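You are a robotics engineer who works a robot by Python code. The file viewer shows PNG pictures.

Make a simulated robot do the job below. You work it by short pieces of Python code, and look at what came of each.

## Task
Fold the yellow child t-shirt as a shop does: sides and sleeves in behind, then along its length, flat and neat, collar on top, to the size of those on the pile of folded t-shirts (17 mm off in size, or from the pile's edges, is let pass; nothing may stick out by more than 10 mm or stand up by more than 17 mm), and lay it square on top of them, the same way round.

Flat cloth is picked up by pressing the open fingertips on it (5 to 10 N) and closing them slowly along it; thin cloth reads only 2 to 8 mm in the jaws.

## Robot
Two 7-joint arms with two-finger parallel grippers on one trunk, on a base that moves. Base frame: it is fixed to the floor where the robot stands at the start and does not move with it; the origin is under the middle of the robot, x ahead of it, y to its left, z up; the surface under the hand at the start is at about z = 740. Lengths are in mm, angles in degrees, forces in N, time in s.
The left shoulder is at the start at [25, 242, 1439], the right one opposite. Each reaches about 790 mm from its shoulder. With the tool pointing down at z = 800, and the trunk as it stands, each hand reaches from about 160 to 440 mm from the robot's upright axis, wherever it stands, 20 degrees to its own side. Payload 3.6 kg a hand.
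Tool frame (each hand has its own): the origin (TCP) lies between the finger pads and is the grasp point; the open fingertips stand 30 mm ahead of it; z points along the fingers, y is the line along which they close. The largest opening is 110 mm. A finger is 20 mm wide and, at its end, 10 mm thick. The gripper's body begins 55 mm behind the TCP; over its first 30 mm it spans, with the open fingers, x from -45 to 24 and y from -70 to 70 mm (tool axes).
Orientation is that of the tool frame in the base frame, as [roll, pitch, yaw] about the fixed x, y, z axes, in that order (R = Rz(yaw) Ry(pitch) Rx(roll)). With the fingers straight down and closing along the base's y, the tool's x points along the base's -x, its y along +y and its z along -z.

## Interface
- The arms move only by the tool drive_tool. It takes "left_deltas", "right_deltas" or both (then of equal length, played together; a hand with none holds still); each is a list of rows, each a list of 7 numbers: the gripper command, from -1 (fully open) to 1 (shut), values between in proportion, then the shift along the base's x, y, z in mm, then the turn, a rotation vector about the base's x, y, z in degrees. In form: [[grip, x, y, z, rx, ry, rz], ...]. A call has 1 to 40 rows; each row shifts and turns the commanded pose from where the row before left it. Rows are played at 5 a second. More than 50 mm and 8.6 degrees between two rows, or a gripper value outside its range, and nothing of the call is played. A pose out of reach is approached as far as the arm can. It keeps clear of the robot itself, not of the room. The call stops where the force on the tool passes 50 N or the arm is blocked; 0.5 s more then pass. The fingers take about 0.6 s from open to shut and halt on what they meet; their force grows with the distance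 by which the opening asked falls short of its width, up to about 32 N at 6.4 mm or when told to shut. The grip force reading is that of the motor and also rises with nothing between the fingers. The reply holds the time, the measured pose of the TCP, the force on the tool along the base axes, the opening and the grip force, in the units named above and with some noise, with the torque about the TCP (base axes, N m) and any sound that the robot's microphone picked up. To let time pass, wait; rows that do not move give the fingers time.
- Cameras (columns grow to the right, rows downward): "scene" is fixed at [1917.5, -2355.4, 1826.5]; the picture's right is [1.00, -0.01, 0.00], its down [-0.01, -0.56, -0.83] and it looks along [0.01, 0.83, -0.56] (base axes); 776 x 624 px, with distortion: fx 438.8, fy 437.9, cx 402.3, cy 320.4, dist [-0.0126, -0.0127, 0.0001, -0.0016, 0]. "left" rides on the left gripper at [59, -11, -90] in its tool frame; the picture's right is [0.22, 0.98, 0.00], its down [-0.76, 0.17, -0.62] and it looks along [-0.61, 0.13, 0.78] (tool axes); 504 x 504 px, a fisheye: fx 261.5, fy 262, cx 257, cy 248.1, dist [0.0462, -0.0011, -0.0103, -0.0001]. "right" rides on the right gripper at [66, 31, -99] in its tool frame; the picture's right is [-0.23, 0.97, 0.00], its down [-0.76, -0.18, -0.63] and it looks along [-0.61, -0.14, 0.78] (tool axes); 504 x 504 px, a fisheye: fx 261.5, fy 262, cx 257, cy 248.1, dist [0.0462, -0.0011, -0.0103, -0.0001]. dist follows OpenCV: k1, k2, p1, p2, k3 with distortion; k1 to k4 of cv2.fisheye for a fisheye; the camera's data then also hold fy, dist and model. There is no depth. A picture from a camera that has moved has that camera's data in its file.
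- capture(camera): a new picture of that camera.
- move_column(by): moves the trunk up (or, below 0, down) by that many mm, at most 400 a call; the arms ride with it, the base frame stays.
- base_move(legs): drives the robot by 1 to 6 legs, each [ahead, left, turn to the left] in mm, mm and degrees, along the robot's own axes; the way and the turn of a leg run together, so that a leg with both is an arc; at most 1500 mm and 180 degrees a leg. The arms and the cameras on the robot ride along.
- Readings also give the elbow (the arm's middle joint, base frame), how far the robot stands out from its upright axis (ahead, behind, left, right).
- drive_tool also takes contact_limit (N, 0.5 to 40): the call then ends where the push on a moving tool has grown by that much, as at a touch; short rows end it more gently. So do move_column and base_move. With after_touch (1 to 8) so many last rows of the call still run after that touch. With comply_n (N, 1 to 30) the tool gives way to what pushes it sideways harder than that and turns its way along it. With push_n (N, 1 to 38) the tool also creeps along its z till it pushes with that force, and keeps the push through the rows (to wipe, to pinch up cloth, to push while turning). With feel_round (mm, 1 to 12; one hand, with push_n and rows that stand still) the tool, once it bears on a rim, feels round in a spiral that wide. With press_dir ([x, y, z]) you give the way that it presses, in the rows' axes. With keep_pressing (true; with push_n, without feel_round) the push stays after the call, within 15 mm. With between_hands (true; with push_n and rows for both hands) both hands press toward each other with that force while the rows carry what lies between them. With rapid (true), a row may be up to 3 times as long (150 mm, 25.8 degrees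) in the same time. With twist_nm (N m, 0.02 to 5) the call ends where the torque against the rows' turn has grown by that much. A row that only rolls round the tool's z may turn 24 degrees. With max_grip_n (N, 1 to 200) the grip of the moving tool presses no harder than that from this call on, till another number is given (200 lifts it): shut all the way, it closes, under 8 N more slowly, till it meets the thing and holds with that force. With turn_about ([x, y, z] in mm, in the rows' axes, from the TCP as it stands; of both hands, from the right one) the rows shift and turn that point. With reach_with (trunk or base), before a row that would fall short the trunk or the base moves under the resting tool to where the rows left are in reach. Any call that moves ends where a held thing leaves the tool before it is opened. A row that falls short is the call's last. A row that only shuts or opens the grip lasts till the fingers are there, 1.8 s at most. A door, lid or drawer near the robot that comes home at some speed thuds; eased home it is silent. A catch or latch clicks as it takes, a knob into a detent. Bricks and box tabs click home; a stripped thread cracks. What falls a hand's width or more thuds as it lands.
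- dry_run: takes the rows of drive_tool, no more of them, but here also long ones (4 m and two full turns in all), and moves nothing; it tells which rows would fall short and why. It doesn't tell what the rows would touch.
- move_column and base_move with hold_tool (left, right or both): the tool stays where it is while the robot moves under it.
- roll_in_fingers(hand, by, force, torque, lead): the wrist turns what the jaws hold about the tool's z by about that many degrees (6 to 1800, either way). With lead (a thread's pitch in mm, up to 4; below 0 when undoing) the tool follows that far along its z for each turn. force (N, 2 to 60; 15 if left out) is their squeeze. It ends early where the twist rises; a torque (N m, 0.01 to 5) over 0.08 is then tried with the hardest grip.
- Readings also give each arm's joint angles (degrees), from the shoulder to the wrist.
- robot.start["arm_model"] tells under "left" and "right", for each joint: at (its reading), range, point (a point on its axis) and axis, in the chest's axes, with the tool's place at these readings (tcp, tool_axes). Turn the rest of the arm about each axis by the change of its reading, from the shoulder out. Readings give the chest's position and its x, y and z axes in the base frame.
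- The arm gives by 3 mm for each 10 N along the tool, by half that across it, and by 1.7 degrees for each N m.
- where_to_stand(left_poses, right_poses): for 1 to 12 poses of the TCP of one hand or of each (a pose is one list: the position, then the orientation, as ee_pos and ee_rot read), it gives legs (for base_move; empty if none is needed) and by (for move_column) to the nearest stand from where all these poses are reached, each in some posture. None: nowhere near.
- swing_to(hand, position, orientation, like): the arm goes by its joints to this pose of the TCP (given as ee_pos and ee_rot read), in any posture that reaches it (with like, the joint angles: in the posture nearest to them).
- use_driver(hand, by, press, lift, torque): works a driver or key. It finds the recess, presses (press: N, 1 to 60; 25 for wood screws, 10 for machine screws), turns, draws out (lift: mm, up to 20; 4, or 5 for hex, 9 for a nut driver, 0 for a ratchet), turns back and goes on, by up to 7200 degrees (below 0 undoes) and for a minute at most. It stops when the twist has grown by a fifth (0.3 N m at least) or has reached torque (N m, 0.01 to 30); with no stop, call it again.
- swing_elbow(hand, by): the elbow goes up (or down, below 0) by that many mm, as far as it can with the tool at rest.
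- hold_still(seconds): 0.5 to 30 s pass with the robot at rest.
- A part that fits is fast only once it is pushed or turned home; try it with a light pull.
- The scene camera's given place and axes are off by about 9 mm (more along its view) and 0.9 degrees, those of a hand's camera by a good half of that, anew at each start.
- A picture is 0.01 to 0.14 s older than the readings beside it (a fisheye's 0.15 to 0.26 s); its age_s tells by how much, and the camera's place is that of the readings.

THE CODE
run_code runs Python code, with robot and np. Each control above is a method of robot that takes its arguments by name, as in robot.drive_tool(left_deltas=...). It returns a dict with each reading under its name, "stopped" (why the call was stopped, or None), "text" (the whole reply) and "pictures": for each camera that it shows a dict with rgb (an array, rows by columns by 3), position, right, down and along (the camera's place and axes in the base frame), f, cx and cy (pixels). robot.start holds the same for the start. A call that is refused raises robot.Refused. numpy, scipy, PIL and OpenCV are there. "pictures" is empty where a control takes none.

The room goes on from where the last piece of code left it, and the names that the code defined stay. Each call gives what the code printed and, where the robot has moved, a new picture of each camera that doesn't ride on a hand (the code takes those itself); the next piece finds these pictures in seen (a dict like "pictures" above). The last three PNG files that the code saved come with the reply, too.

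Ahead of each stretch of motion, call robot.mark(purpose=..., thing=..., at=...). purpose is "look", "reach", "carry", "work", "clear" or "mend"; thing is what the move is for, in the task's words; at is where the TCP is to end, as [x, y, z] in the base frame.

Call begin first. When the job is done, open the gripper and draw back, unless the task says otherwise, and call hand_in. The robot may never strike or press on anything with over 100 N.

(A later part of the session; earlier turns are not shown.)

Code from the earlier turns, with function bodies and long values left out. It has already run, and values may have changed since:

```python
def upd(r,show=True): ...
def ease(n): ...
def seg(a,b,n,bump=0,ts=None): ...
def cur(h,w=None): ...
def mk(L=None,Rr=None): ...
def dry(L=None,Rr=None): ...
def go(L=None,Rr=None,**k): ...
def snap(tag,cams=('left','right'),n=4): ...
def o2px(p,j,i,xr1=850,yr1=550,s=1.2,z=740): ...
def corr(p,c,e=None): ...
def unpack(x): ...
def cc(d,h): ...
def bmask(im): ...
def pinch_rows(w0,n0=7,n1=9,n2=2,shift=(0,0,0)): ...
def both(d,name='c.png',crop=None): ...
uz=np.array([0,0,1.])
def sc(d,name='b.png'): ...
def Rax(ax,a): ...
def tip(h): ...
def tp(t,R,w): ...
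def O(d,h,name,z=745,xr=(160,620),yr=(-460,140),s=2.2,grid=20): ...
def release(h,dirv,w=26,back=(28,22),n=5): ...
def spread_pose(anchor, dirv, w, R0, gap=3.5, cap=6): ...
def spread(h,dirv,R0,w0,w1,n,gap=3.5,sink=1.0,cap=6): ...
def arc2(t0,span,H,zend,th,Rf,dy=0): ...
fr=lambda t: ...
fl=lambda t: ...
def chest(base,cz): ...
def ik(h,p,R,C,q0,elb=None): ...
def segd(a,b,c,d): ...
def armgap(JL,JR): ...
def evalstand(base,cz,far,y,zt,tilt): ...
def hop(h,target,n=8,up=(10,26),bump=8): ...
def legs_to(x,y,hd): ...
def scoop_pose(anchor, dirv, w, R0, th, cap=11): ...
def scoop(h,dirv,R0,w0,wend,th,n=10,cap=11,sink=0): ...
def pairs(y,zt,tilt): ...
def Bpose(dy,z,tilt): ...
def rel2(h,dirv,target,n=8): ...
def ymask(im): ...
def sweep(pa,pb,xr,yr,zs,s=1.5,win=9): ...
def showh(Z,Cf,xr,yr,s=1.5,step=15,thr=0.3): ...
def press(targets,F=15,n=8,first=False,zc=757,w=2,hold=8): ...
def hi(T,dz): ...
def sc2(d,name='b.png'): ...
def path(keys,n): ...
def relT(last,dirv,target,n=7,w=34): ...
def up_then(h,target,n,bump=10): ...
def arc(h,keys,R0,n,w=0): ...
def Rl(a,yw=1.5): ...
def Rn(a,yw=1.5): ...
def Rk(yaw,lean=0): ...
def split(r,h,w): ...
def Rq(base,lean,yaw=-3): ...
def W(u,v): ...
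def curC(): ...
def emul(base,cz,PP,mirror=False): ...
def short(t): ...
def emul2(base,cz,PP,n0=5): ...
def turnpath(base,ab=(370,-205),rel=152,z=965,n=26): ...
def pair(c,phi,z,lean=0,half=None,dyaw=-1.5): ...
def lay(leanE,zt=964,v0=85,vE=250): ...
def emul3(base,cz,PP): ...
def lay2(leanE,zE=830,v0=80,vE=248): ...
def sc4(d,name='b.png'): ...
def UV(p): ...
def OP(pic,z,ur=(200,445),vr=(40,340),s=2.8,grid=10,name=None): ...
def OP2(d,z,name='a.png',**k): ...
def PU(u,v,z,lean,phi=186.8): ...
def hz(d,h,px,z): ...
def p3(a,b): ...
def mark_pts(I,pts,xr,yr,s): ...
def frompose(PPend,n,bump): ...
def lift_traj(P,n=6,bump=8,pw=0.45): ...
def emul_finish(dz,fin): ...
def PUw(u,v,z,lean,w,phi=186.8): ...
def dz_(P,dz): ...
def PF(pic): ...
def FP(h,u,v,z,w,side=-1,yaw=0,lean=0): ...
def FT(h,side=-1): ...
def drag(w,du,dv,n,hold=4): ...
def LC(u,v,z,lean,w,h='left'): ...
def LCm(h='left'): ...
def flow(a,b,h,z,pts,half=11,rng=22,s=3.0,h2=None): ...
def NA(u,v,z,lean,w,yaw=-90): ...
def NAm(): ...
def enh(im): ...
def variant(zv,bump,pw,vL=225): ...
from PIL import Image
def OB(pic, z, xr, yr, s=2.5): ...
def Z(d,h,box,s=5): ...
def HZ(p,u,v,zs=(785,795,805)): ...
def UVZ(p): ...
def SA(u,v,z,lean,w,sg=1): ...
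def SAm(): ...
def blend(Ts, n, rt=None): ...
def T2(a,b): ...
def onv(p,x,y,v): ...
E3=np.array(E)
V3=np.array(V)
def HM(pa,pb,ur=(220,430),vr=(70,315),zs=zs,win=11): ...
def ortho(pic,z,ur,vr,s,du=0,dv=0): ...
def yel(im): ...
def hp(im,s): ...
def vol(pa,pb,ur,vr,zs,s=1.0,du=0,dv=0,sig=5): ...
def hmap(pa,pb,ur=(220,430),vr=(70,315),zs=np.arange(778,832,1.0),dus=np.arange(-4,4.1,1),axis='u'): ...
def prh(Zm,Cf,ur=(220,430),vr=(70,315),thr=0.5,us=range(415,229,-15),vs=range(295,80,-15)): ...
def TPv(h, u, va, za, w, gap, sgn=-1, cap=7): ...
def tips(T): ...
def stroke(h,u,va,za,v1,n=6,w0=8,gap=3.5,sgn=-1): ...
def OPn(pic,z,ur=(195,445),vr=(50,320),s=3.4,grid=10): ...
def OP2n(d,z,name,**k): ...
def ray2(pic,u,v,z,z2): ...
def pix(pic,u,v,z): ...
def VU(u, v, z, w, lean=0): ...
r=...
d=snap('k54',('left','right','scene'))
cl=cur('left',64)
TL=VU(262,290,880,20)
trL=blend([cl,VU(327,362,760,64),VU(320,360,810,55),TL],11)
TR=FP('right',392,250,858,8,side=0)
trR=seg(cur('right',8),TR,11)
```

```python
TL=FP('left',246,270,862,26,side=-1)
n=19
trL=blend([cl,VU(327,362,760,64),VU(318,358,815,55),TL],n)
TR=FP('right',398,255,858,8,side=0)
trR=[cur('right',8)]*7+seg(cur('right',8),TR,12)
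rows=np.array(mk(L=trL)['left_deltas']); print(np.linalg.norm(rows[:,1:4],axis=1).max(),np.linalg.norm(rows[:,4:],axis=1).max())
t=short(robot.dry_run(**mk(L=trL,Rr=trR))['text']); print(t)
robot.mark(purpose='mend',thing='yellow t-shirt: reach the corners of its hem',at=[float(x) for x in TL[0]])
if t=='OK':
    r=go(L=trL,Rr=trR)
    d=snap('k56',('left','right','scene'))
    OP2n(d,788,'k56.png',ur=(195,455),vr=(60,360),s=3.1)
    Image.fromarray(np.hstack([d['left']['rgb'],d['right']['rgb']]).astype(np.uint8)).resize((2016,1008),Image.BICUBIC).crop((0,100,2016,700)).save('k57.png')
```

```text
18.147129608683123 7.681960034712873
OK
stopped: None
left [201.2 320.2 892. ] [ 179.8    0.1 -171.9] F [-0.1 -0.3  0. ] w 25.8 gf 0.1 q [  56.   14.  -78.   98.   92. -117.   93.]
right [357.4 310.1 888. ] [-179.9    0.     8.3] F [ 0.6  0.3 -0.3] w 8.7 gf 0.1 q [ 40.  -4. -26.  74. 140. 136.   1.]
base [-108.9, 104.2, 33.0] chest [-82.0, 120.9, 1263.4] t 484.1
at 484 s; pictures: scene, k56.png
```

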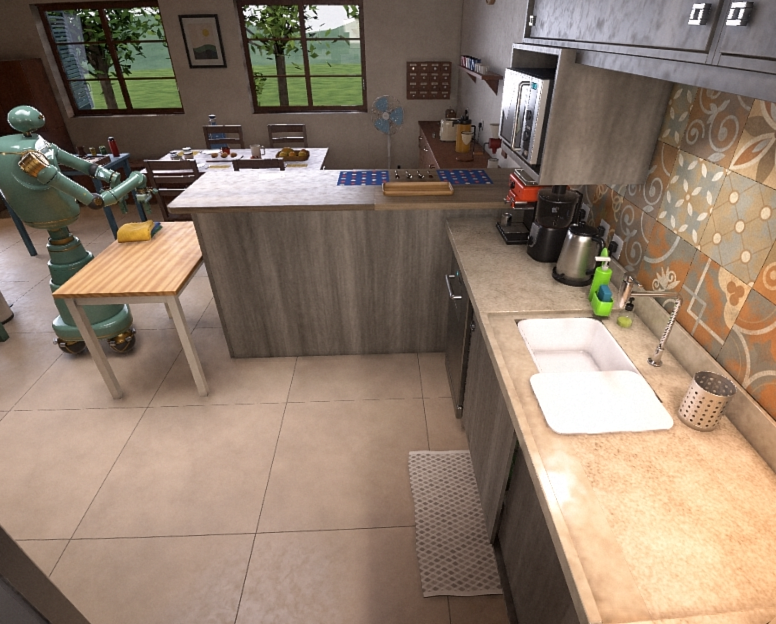

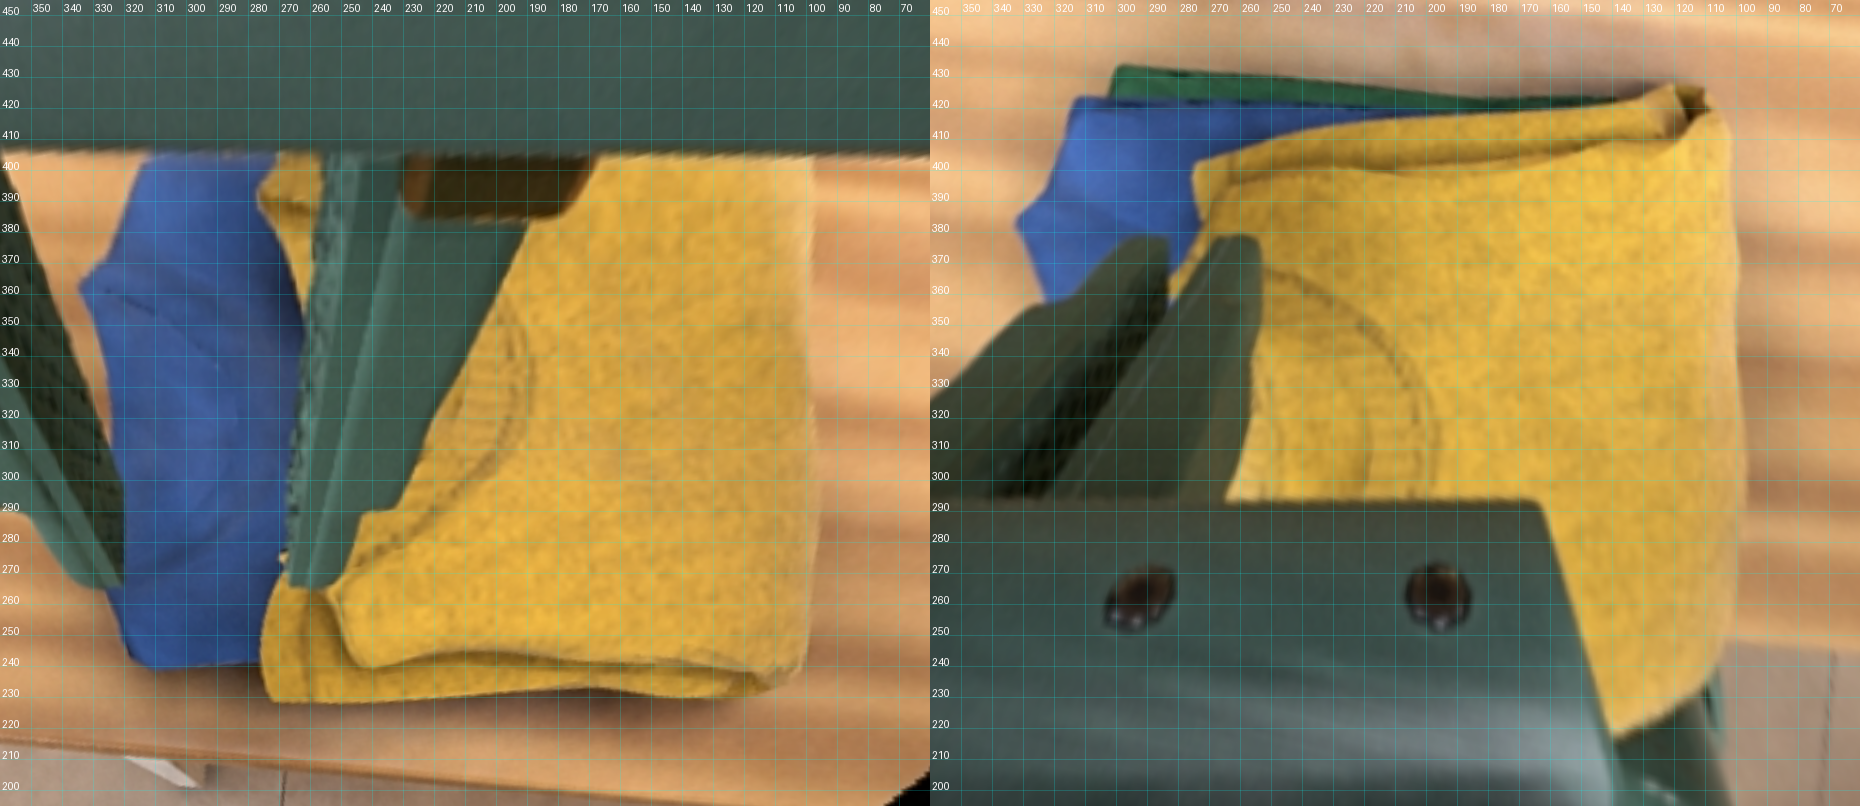

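View /workdir/runs/start0/k57.png

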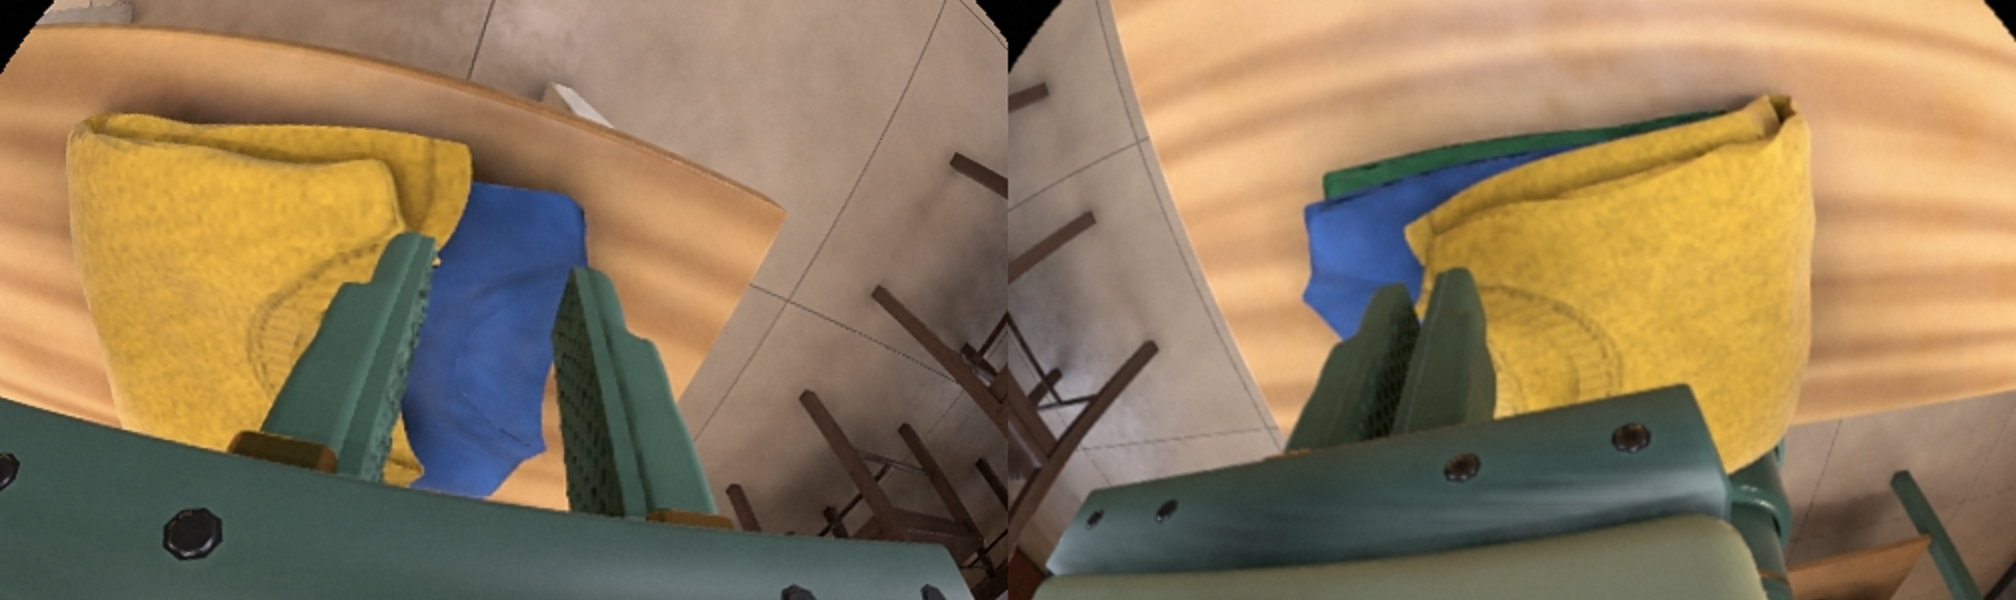

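```python
TL=TPv('left',250,267,803,24,4.5,sgn=-1,cap=12)
TR=TPv('right',390,298,806,38,7,sgn=-1,cap=12)
print(tips(TL),tips(TR))
endR=TPv('right',400,322,786,9,4,sgn=-1,cap=12); endL=TPv('left',256,318,787,24,4.5,sgn=-1,cap=12)
trL=seg(cur('left',26),TL,6); trR=seg(cur('right',8),TR,6)
print(short(robot.dry_run(**mk(L=trL+seg(TL,endL,4),Rr=trR+seg(TR,endR,4)))['text']))
r=go(L=trL,Rr=trR)
d=snap('k58')
OP2n(d,792,'k58.png',ur=(205,445),vr=(130,350),s=4.1)
Image.fromarray(Z(d,'right',(100,100,340,290),6)).save('k59.png')
```

```text
[[250.0, 233.3, 807.5], [250.0, 267.0, 803.0]] [[390.0, 298.0, 806.0], [390.0, 250.5, 813.0]]
r[10] (1 is at the shoulder) 10.0
stopped: None
left [210.5 287.4 835. ] [-172.2    0.  -171.6] F [ 0.  -0.4 -0.3] w 24.6 gf 0.0 q [  48.   10.  -75.   89.   81. -104.   80.]
right [345.  331.2 839.5] [171.5   0.2   8.3] F [ 0.5  0.  -0.3] w 37.8 gf 0.0 q [ 43. -13. -25.  54. 137. 125.   8.]
base [-108.9, 104.2, 33.0] chest [-81.9, 121.0, 1262.2] t 485.9
at 486 s; pictures: scene, k58.png, k59.png
```

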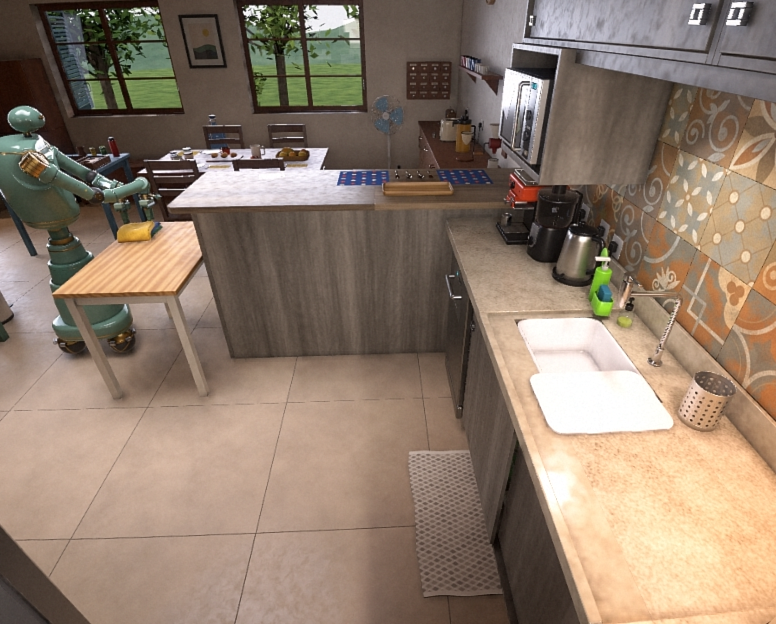

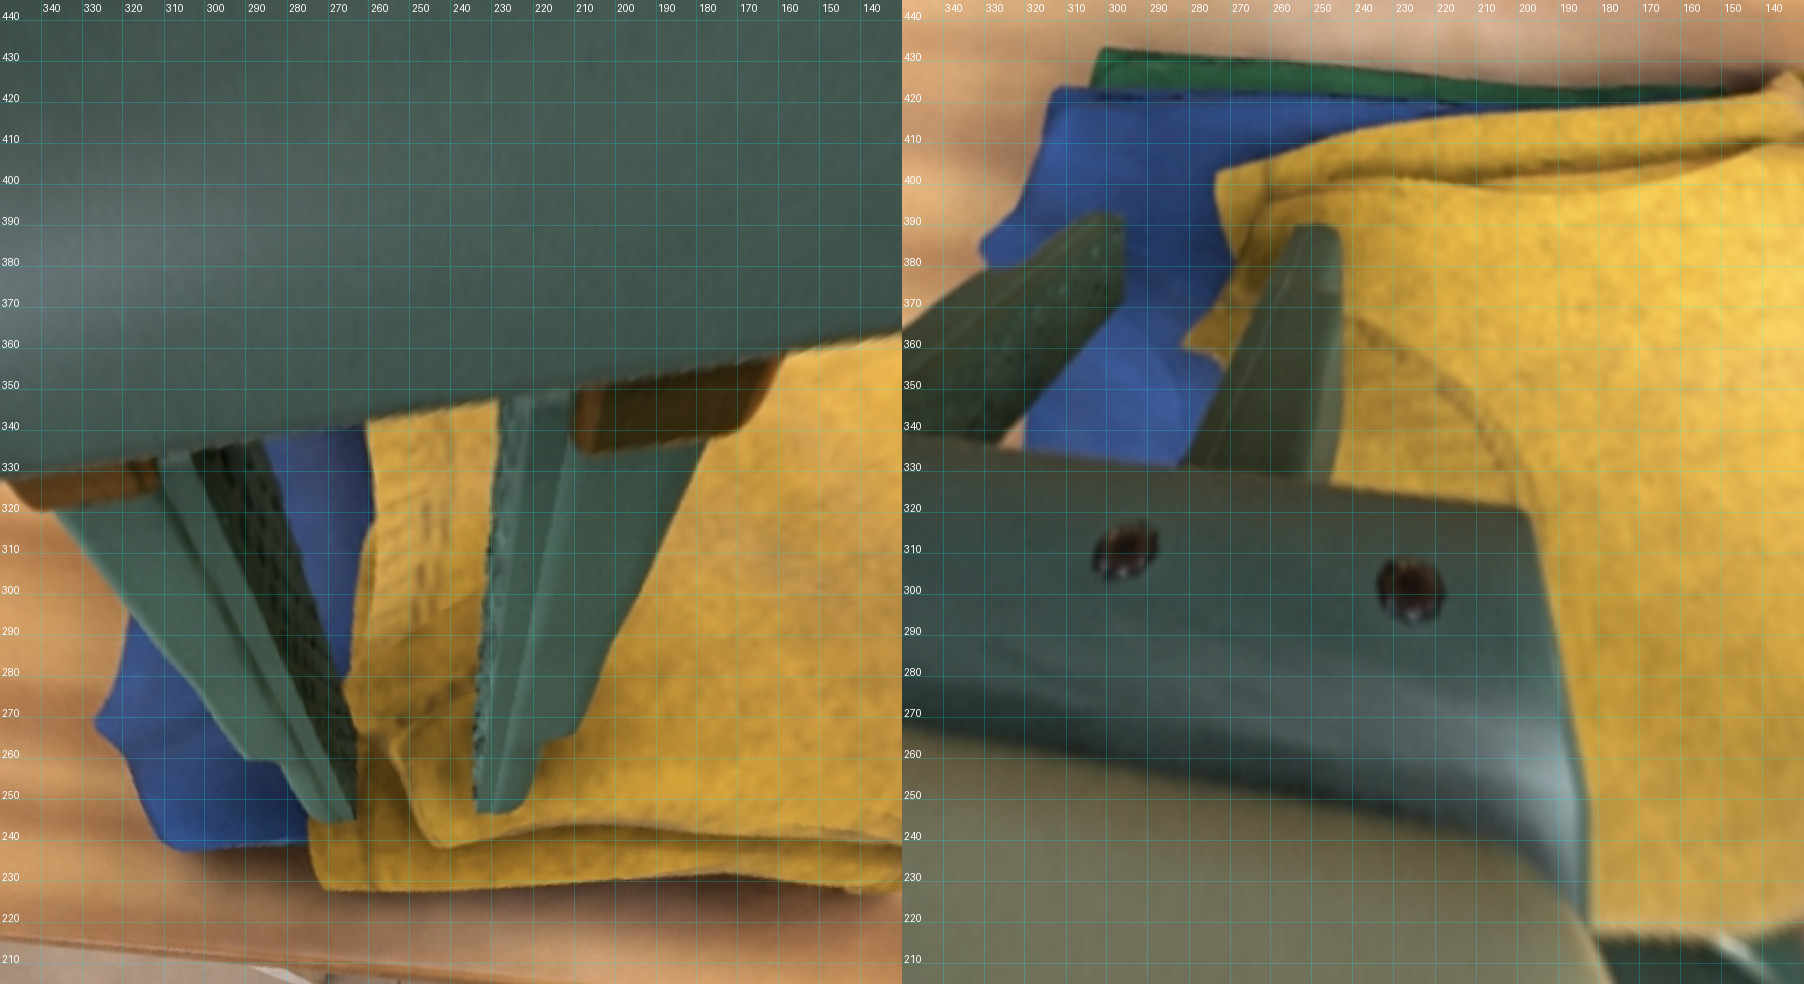

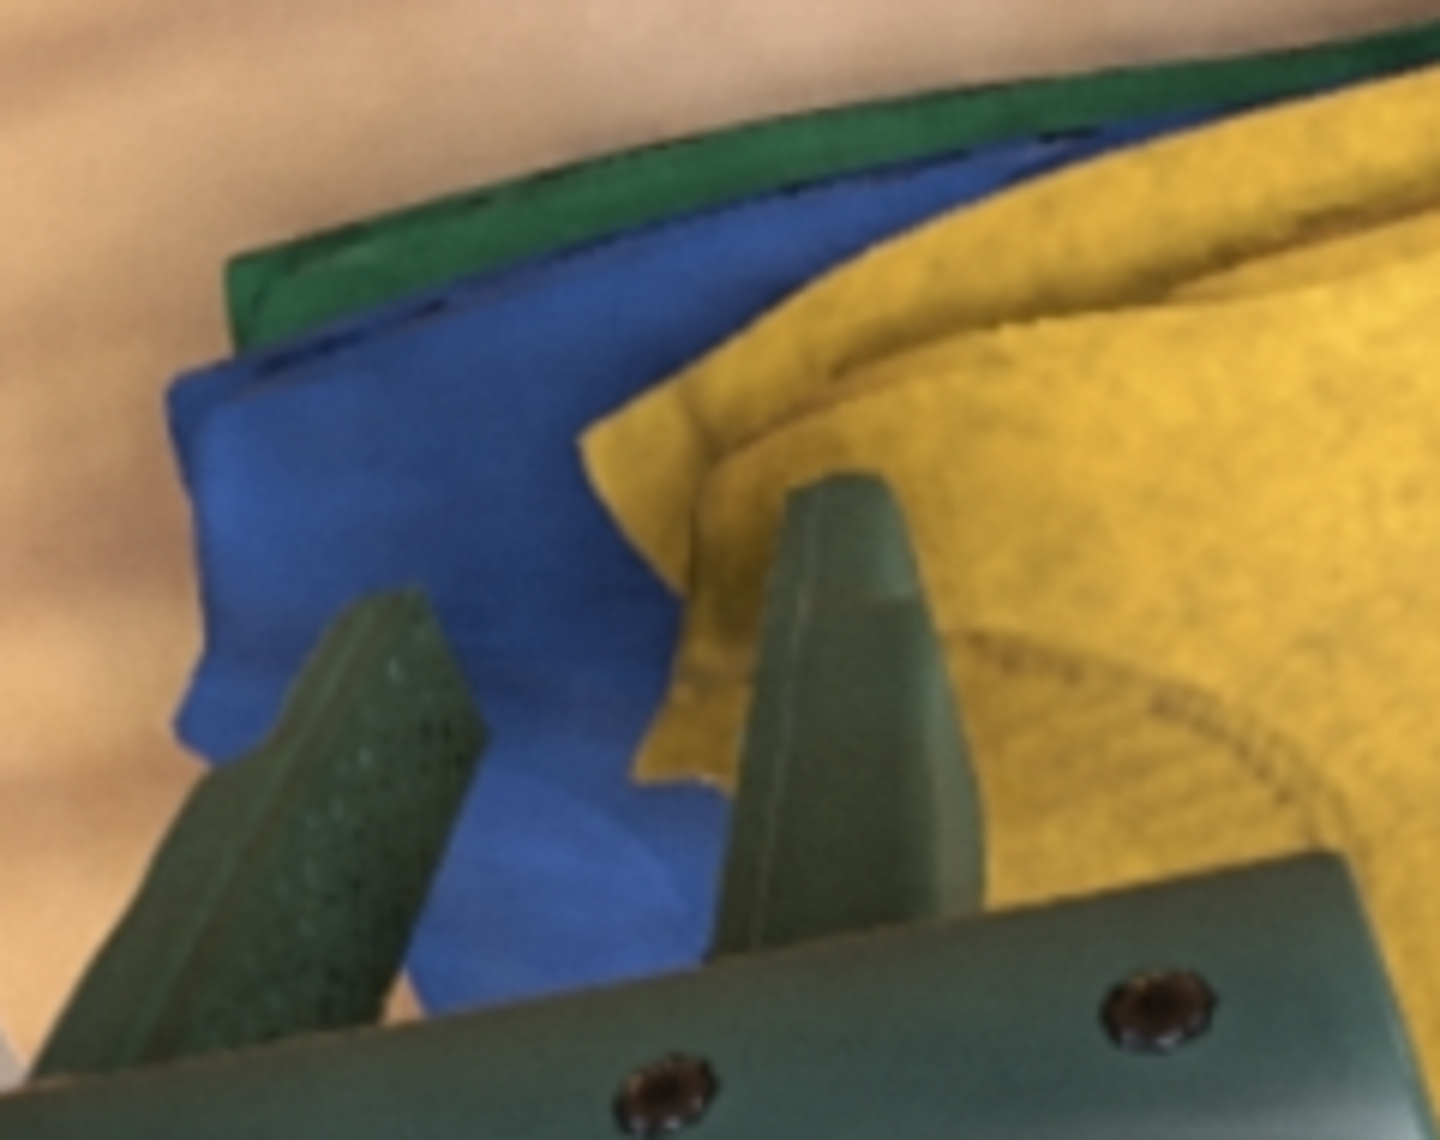

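```python
RP=lambda u,v,z,w,gap=-6.3: TPv('right',u,v,z,w,gap,sgn=1,cap=13)
a=RP(391,245.5,791.5,38)
trR=seg(cur('right',38),a,4)+[RP(391,245.5,791.5,w) for w in (33,27,21,16,12,9,8,8)]
TL=TPv('left',250,267,787.5,24,4.8,sgn=-1,cap=12)
trL=seg(cur('left',24),TL,5); trL+=[trL[-1]]*(len(trR)-5)
print([tips(t) for t in (trR[3],trR[6],trR[-1])])
robot.mark(purpose='mend',thing='yellow t-shirt: take hold of both corners',at=[float(x) for x in trR[-1][0]])
r=go(L=trL,Rr=trR)
print(r['left_ft_torque'],r['right_ft_torque'])
d=snap('k60')
Image.fromarray(np.hstack([Z(d,'left',(100,100,340,290),4),Z(d,'right',(130,100,370,290),4)])).save('k60.png')
```

```text
[[[391.0, 293.1, 785.2], [391.0, 245.5, 791.5]], [[391.0, 275.9, 785.2], [391.0, 245.5, 791.5]], [[391.0, 263.0, 787.5], [391.0, 245.5, 791.5]]]
stopped: None
left [210.2 288.  819.9] [-172.2    0.  -171.6] F [-0.1 -0.6  0.4] w 24.6 gf 0.1 q [  46.   10.  -75.   87.   79. -102.   77.]
right [349.8 317.  820.5] [167.   -0.1   8.4] F [0.1 1.9 2.8] w 7.6 gf 2.4 q [ 44. -13. -24.  48. 135. 122.   9.]
base [-108.9, 104.2, 33.0] chest [-82.1, 121.2, 1262.2] t 488.7
[0.04, -0.04, 0.01] [-0.04, 0.12, -0.02]
at 489 s; pictures: scene, k60.png
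```

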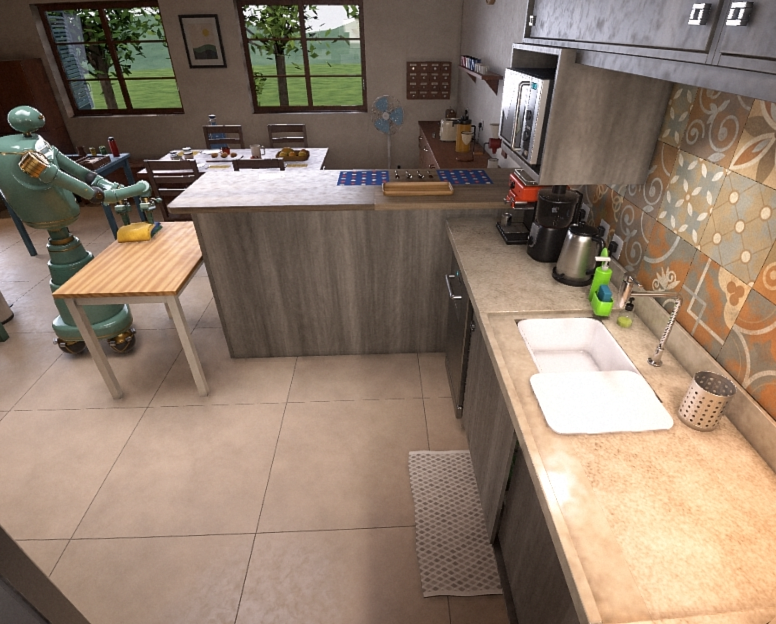

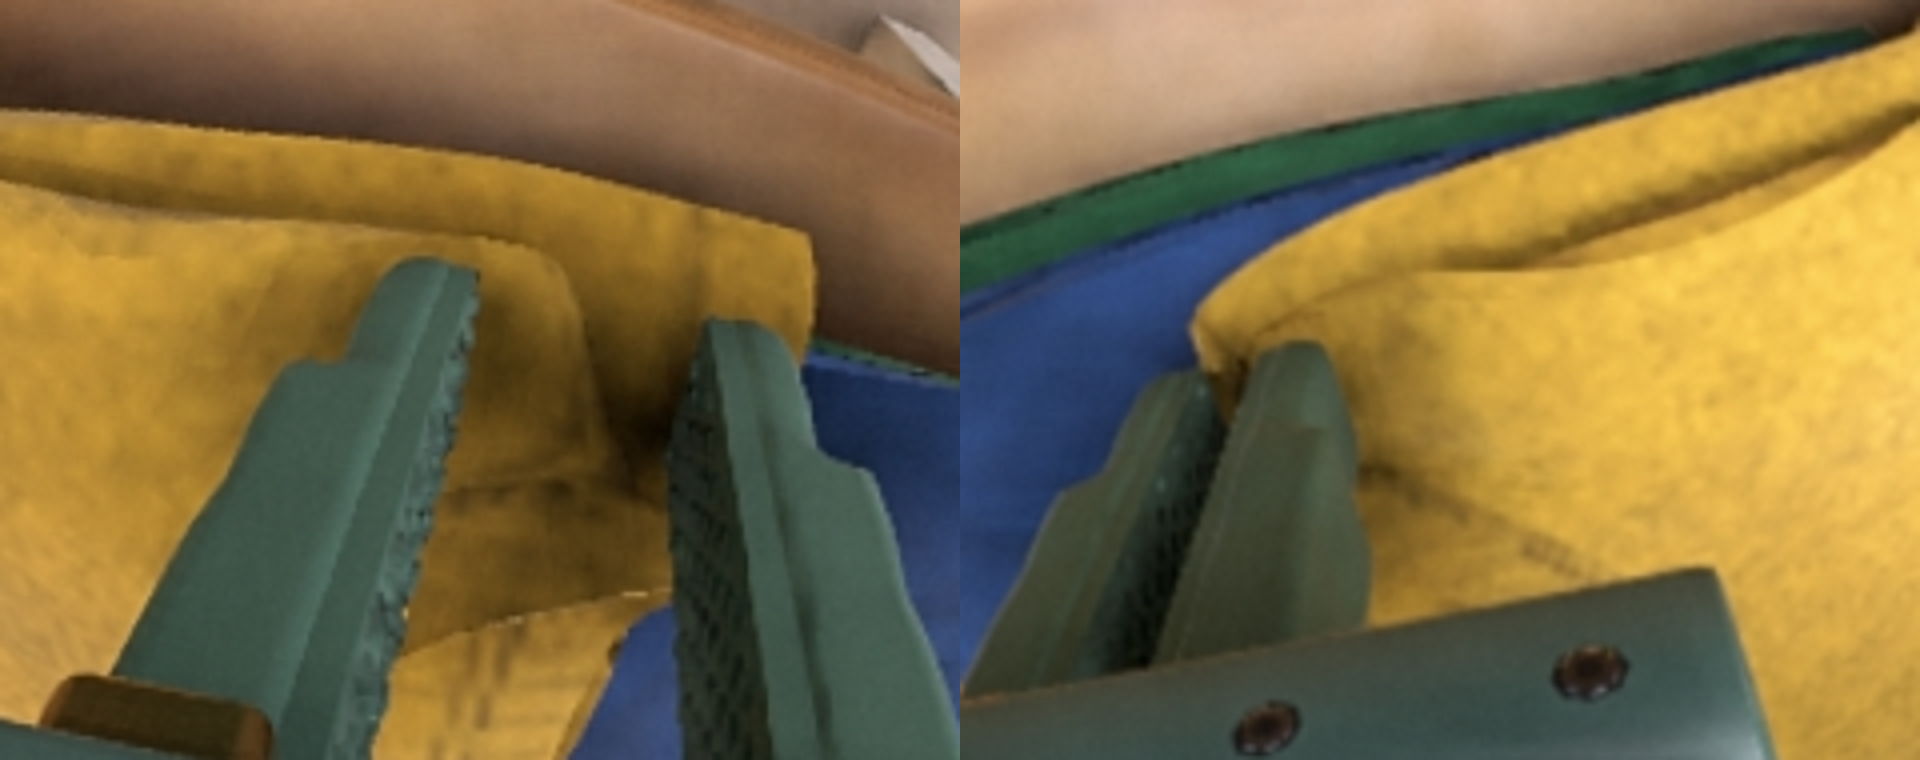

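```python
robot.mark(purpose='mend',thing='yellow t-shirt: draw it back onto the pile',at=[float(x) for x in RP(399,297,791,5)[0]])
r=upd(robot.drive_tool(left_deltas=drag(24,4,27,7,3),right_deltas=drag(4.5,5,28,7,3),push_n=4.5))
print(FT('left',1),FT('right',-1))
d=snap('k61',('left','right','scene'))
OP2n(d,790,'k61.png',ur=(205,445),vr=(110,350),s=3.8)
sc4(d,'k62.png')
```

```text
stopped: None
left [210.6 312.6 817.8] [-172.     0.1 -171.6] F [-1.  -4.1  8.3] w 24.1 gf 0.0 q [  47.   13.  -74.   86.   80. -100.   73.]
right [350.7 341.7 817.5] [166.6  -0.2   8.5] F [ 1.1 -3.2  6.1] w 5.6 gf 4.0 q [ 52. -19. -19.  30. 138. 110.  16.]
base [-108.9, 104.2, 33.0] chest [-82.8, 119.7, 1262.4] t 491.4
[253.6 291.6 785.7] [396.5 273.  790.1]
at 491 s; pictures: scene, k61.png, k62.png
```

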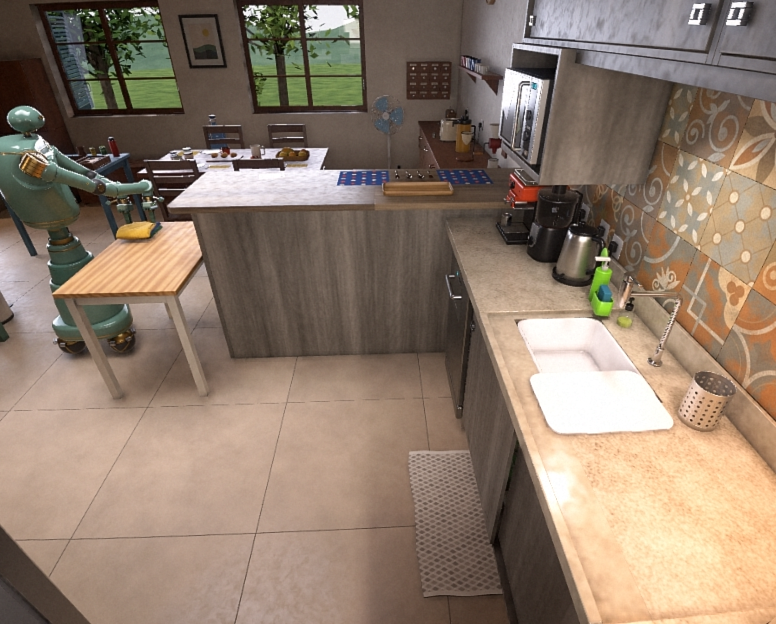

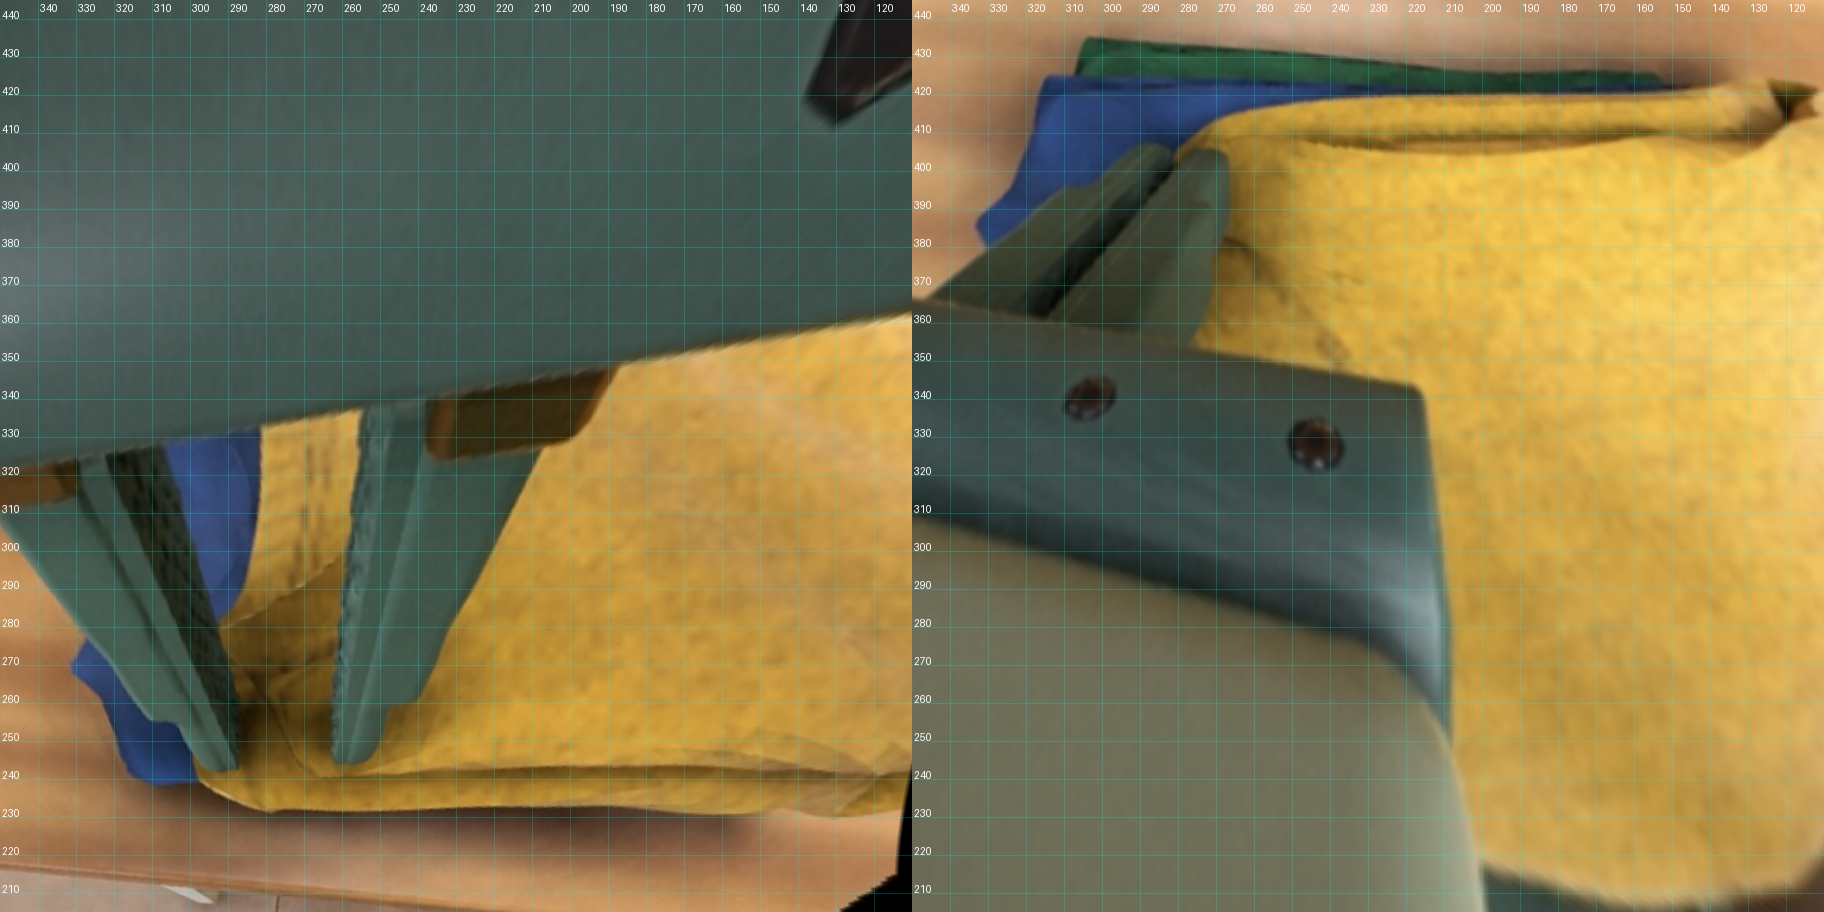

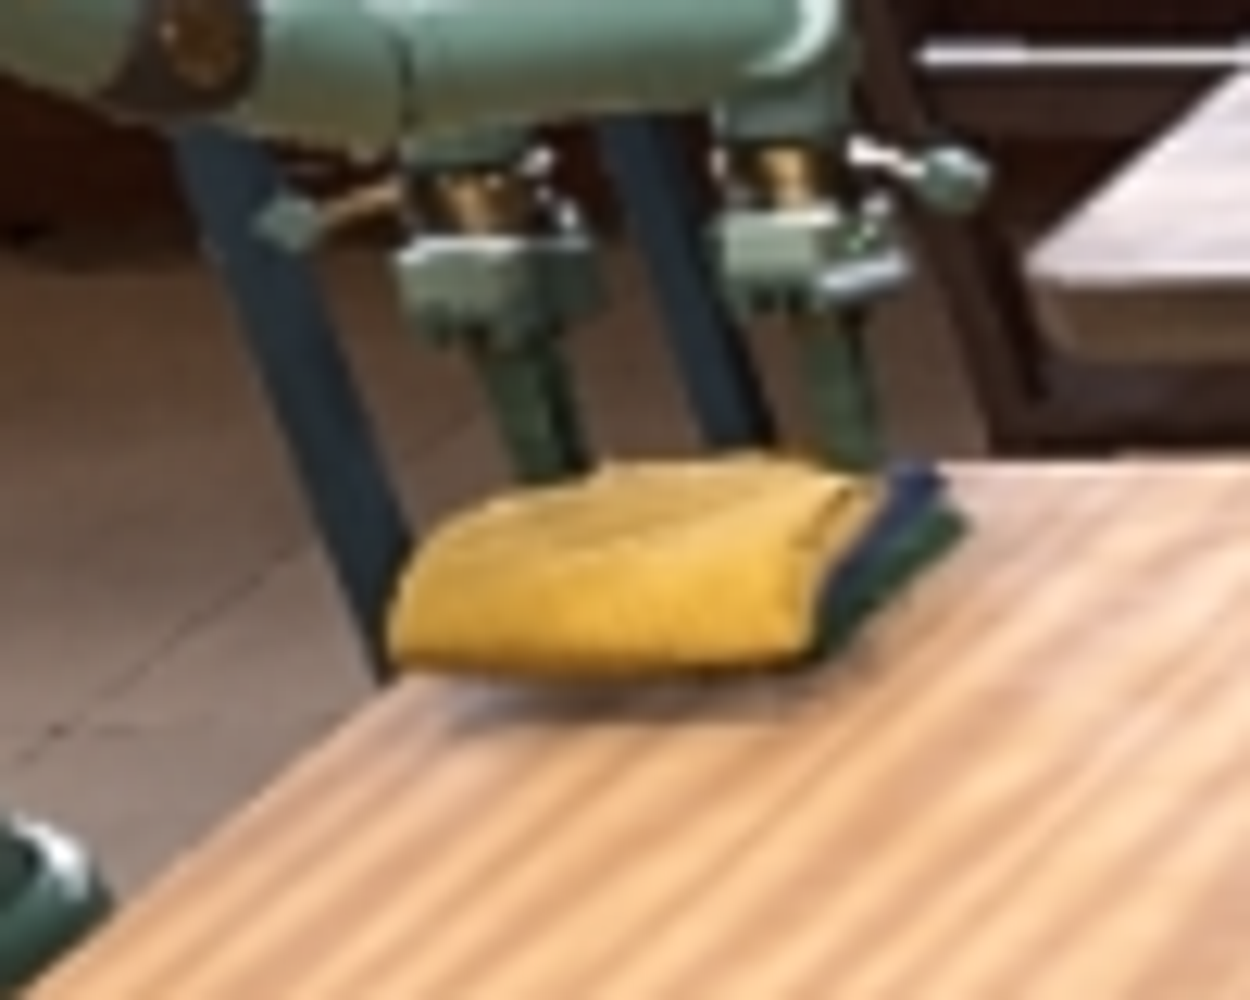

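```python
n=8
cr=cur('right',4.5); TR=RP(400,300,790.3,5.6,gap=-0.8); TR=(TR[0],TR[1],4.5)
trR=seg(cr,TR,n,ts=np.arange(1,n+1)/n); cl=cur('left',24)
trL=seg(cl,(cl[0]+3*E3+25*V3,cl[1],24),n,ts=np.arange(1,n+1)/n)
t=short(robot.dry_run(**mk(L=trL,Rr=trR))['text']); print(t)
if t=='OK':
    r=go(L=trL,Rr=trR,push_n=4.5)
    print(FT('left',1),FT('right',-1))
    d=snap('k63',('left','right','scene'))
    OP2n(d,790,'k63.png',ur=(205,445),vr=(110,350),s=3.8)
    sc4(d,'k64.png')
```

```text
OK
stopped: None
left [209.7 338.  818.1] [-172.2    0.1 -171.6] F [-0.8 -1.8  5.3] w 24.4 gf 0.1 q [  47.   15.  -73.   86.   81. -100.   70.]
right [351.7 364.9 820.5] [176.9   0.3   8.2] F [ 0.3 -3.1  6.1] w 5.3 gf 4.4 q [ 48. -18. -14.  38. 142. 105.  15.]
base [-108.9, 104.2, 33.0] chest [-82.7, 120.1, 1262.4] t 493.7
[256.3 317.2 786. ] [400.5 301.  791. ]
at 494 s; pictures: scene, k63.png, k64.png
```

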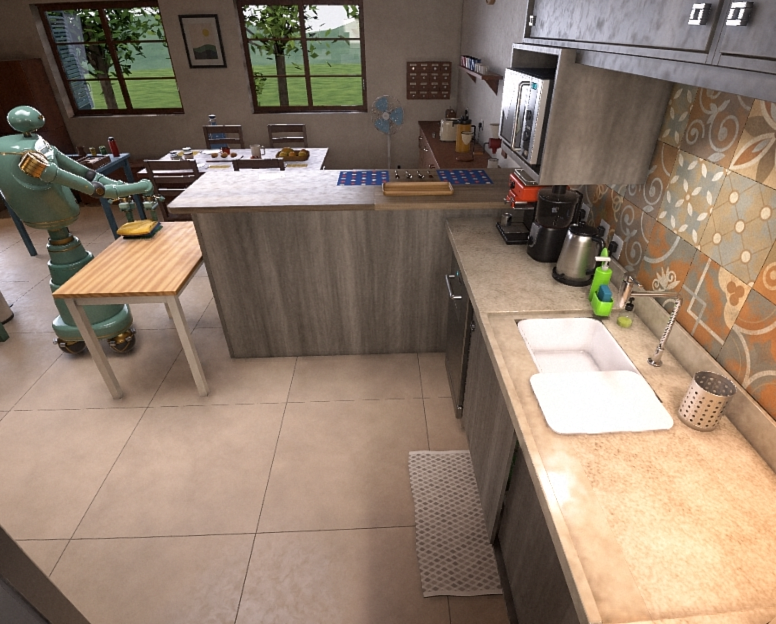

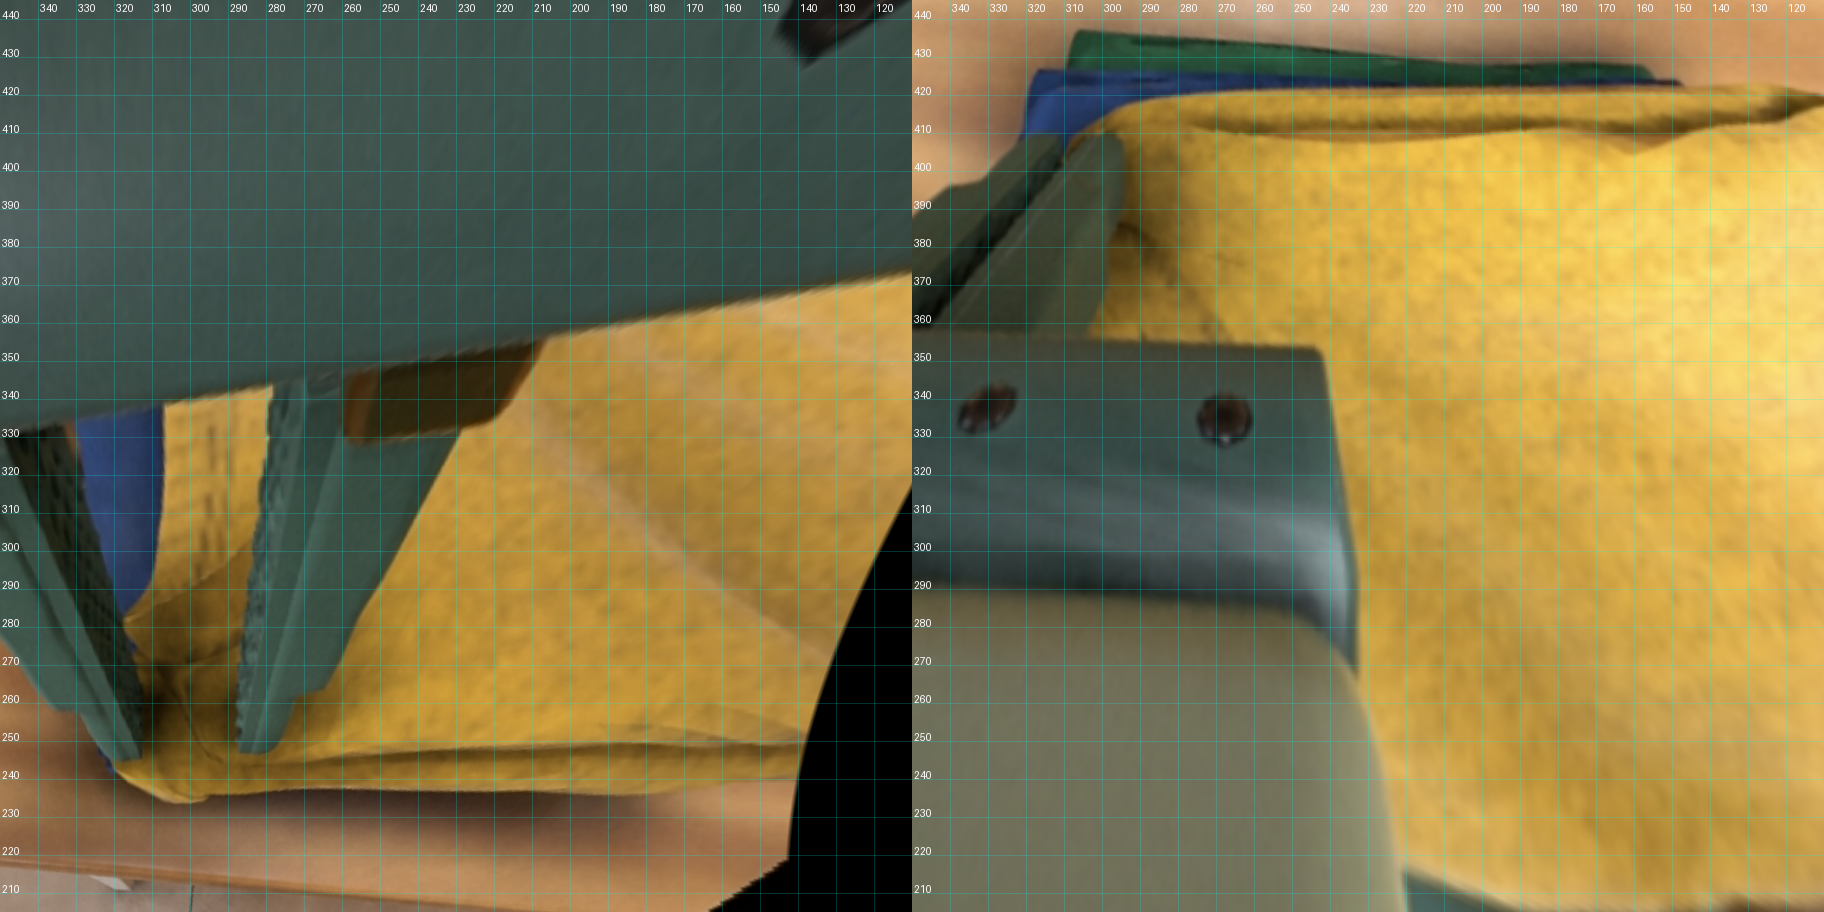

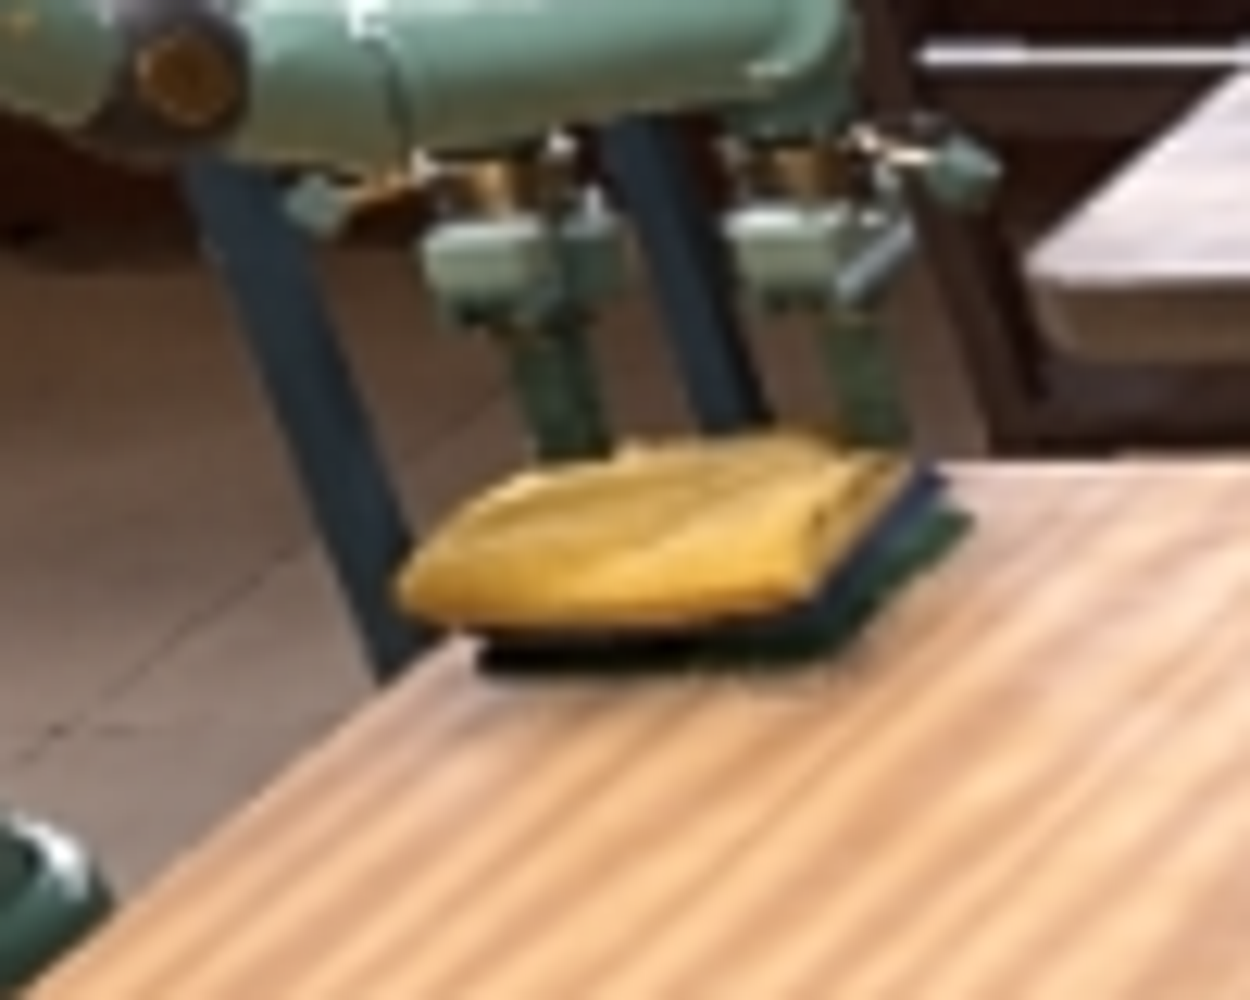

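```python
RQ=lambda u,v,z,w,gap=3: TPv('right',u,v,z,w,gap,sgn=1,cap=8)
tr=[RQ(400.5,301,791.3,w,g) for w,g in ((10,0),(16,1.5),(22,3))]+[RQ(400.5,v,z,22,3) for v,z in ((302,795),(307,795),(312,794),(314,791),(314,789.3),(314,789),(314,789))]
t=short(robot.dry_run(**mk(Rr=tr))['text']); print(t)
robot.mark(purpose='work',thing='yellow t-shirt: let go of the far corner and smooth it',at=[float(x) for x in tr[-1][0]])
r=go(Rr=tr)
cr=cur('right',22); TR=FP('right',385,185,866,8,side=0)
tr=blend([cr,(cr[0]+35*uz-3*V3,cr[1],20),TR],10)
print(short(robot.dry_run(**mk(Rr=tr))['text']))
robot.mark(purpose='reach',thing='yellow t-shirt: the length fold',at=[float(x) for x in TR[0]])
r=go(Rr=tr)
d=snap('k65',('left','right','scene'))
OP2n(d,795,'k65.png',ur=(205,445),vr=(80,360),s=3.3)
Image.fromarray(np.asarray(d['right']['rgb']).astype(np.uint8)).resize((1512,1512),Image.BICUBIC).crop((0,250,1512,1000)).save('k66.png')
```

```text
OK
stopped: None
left [209.7 338.1 818.2] [-172.2    0.1 -171.6] F [-1.3 -2.   5.9] w 24.4 gf 0.1 q [  47.   15.  -73.   86.   81. -100.   70.]
right [348.8 382.4 821. ] [-174.5   -0.2    8.1] F [ 0.6 -1.1  6.1] w 22.4 gf 0.4 q [ 45. -19. -10.  44. 145. 100.  14.]
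base [-108.9, 104.2, 33.0] chest [-82.6, 120.4, 1262.5] t 496.1
OK
stopped: None
left [209.9 338.8 818. ] [-172.2    0.  -171.6] F [-2.  -1.9  6.6] w 24.4 gf 0.0 q [  47.   16.  -73.   87.   81. -100.   70.]
right [354.5 238.2 893. ] [-179.8   -0.1    8.3] F [ 0.7  0.3 -0.5] w 8.1 gf 0.1 q [ 32.   7. -26.  92. 138. 149.  -7.]
base [-108.9, 104.2, 33.0] chest [-82.0, 120.6, 1261.8] t 499.3
at 499 s; pictures: scene, k65.png, k66.png
```

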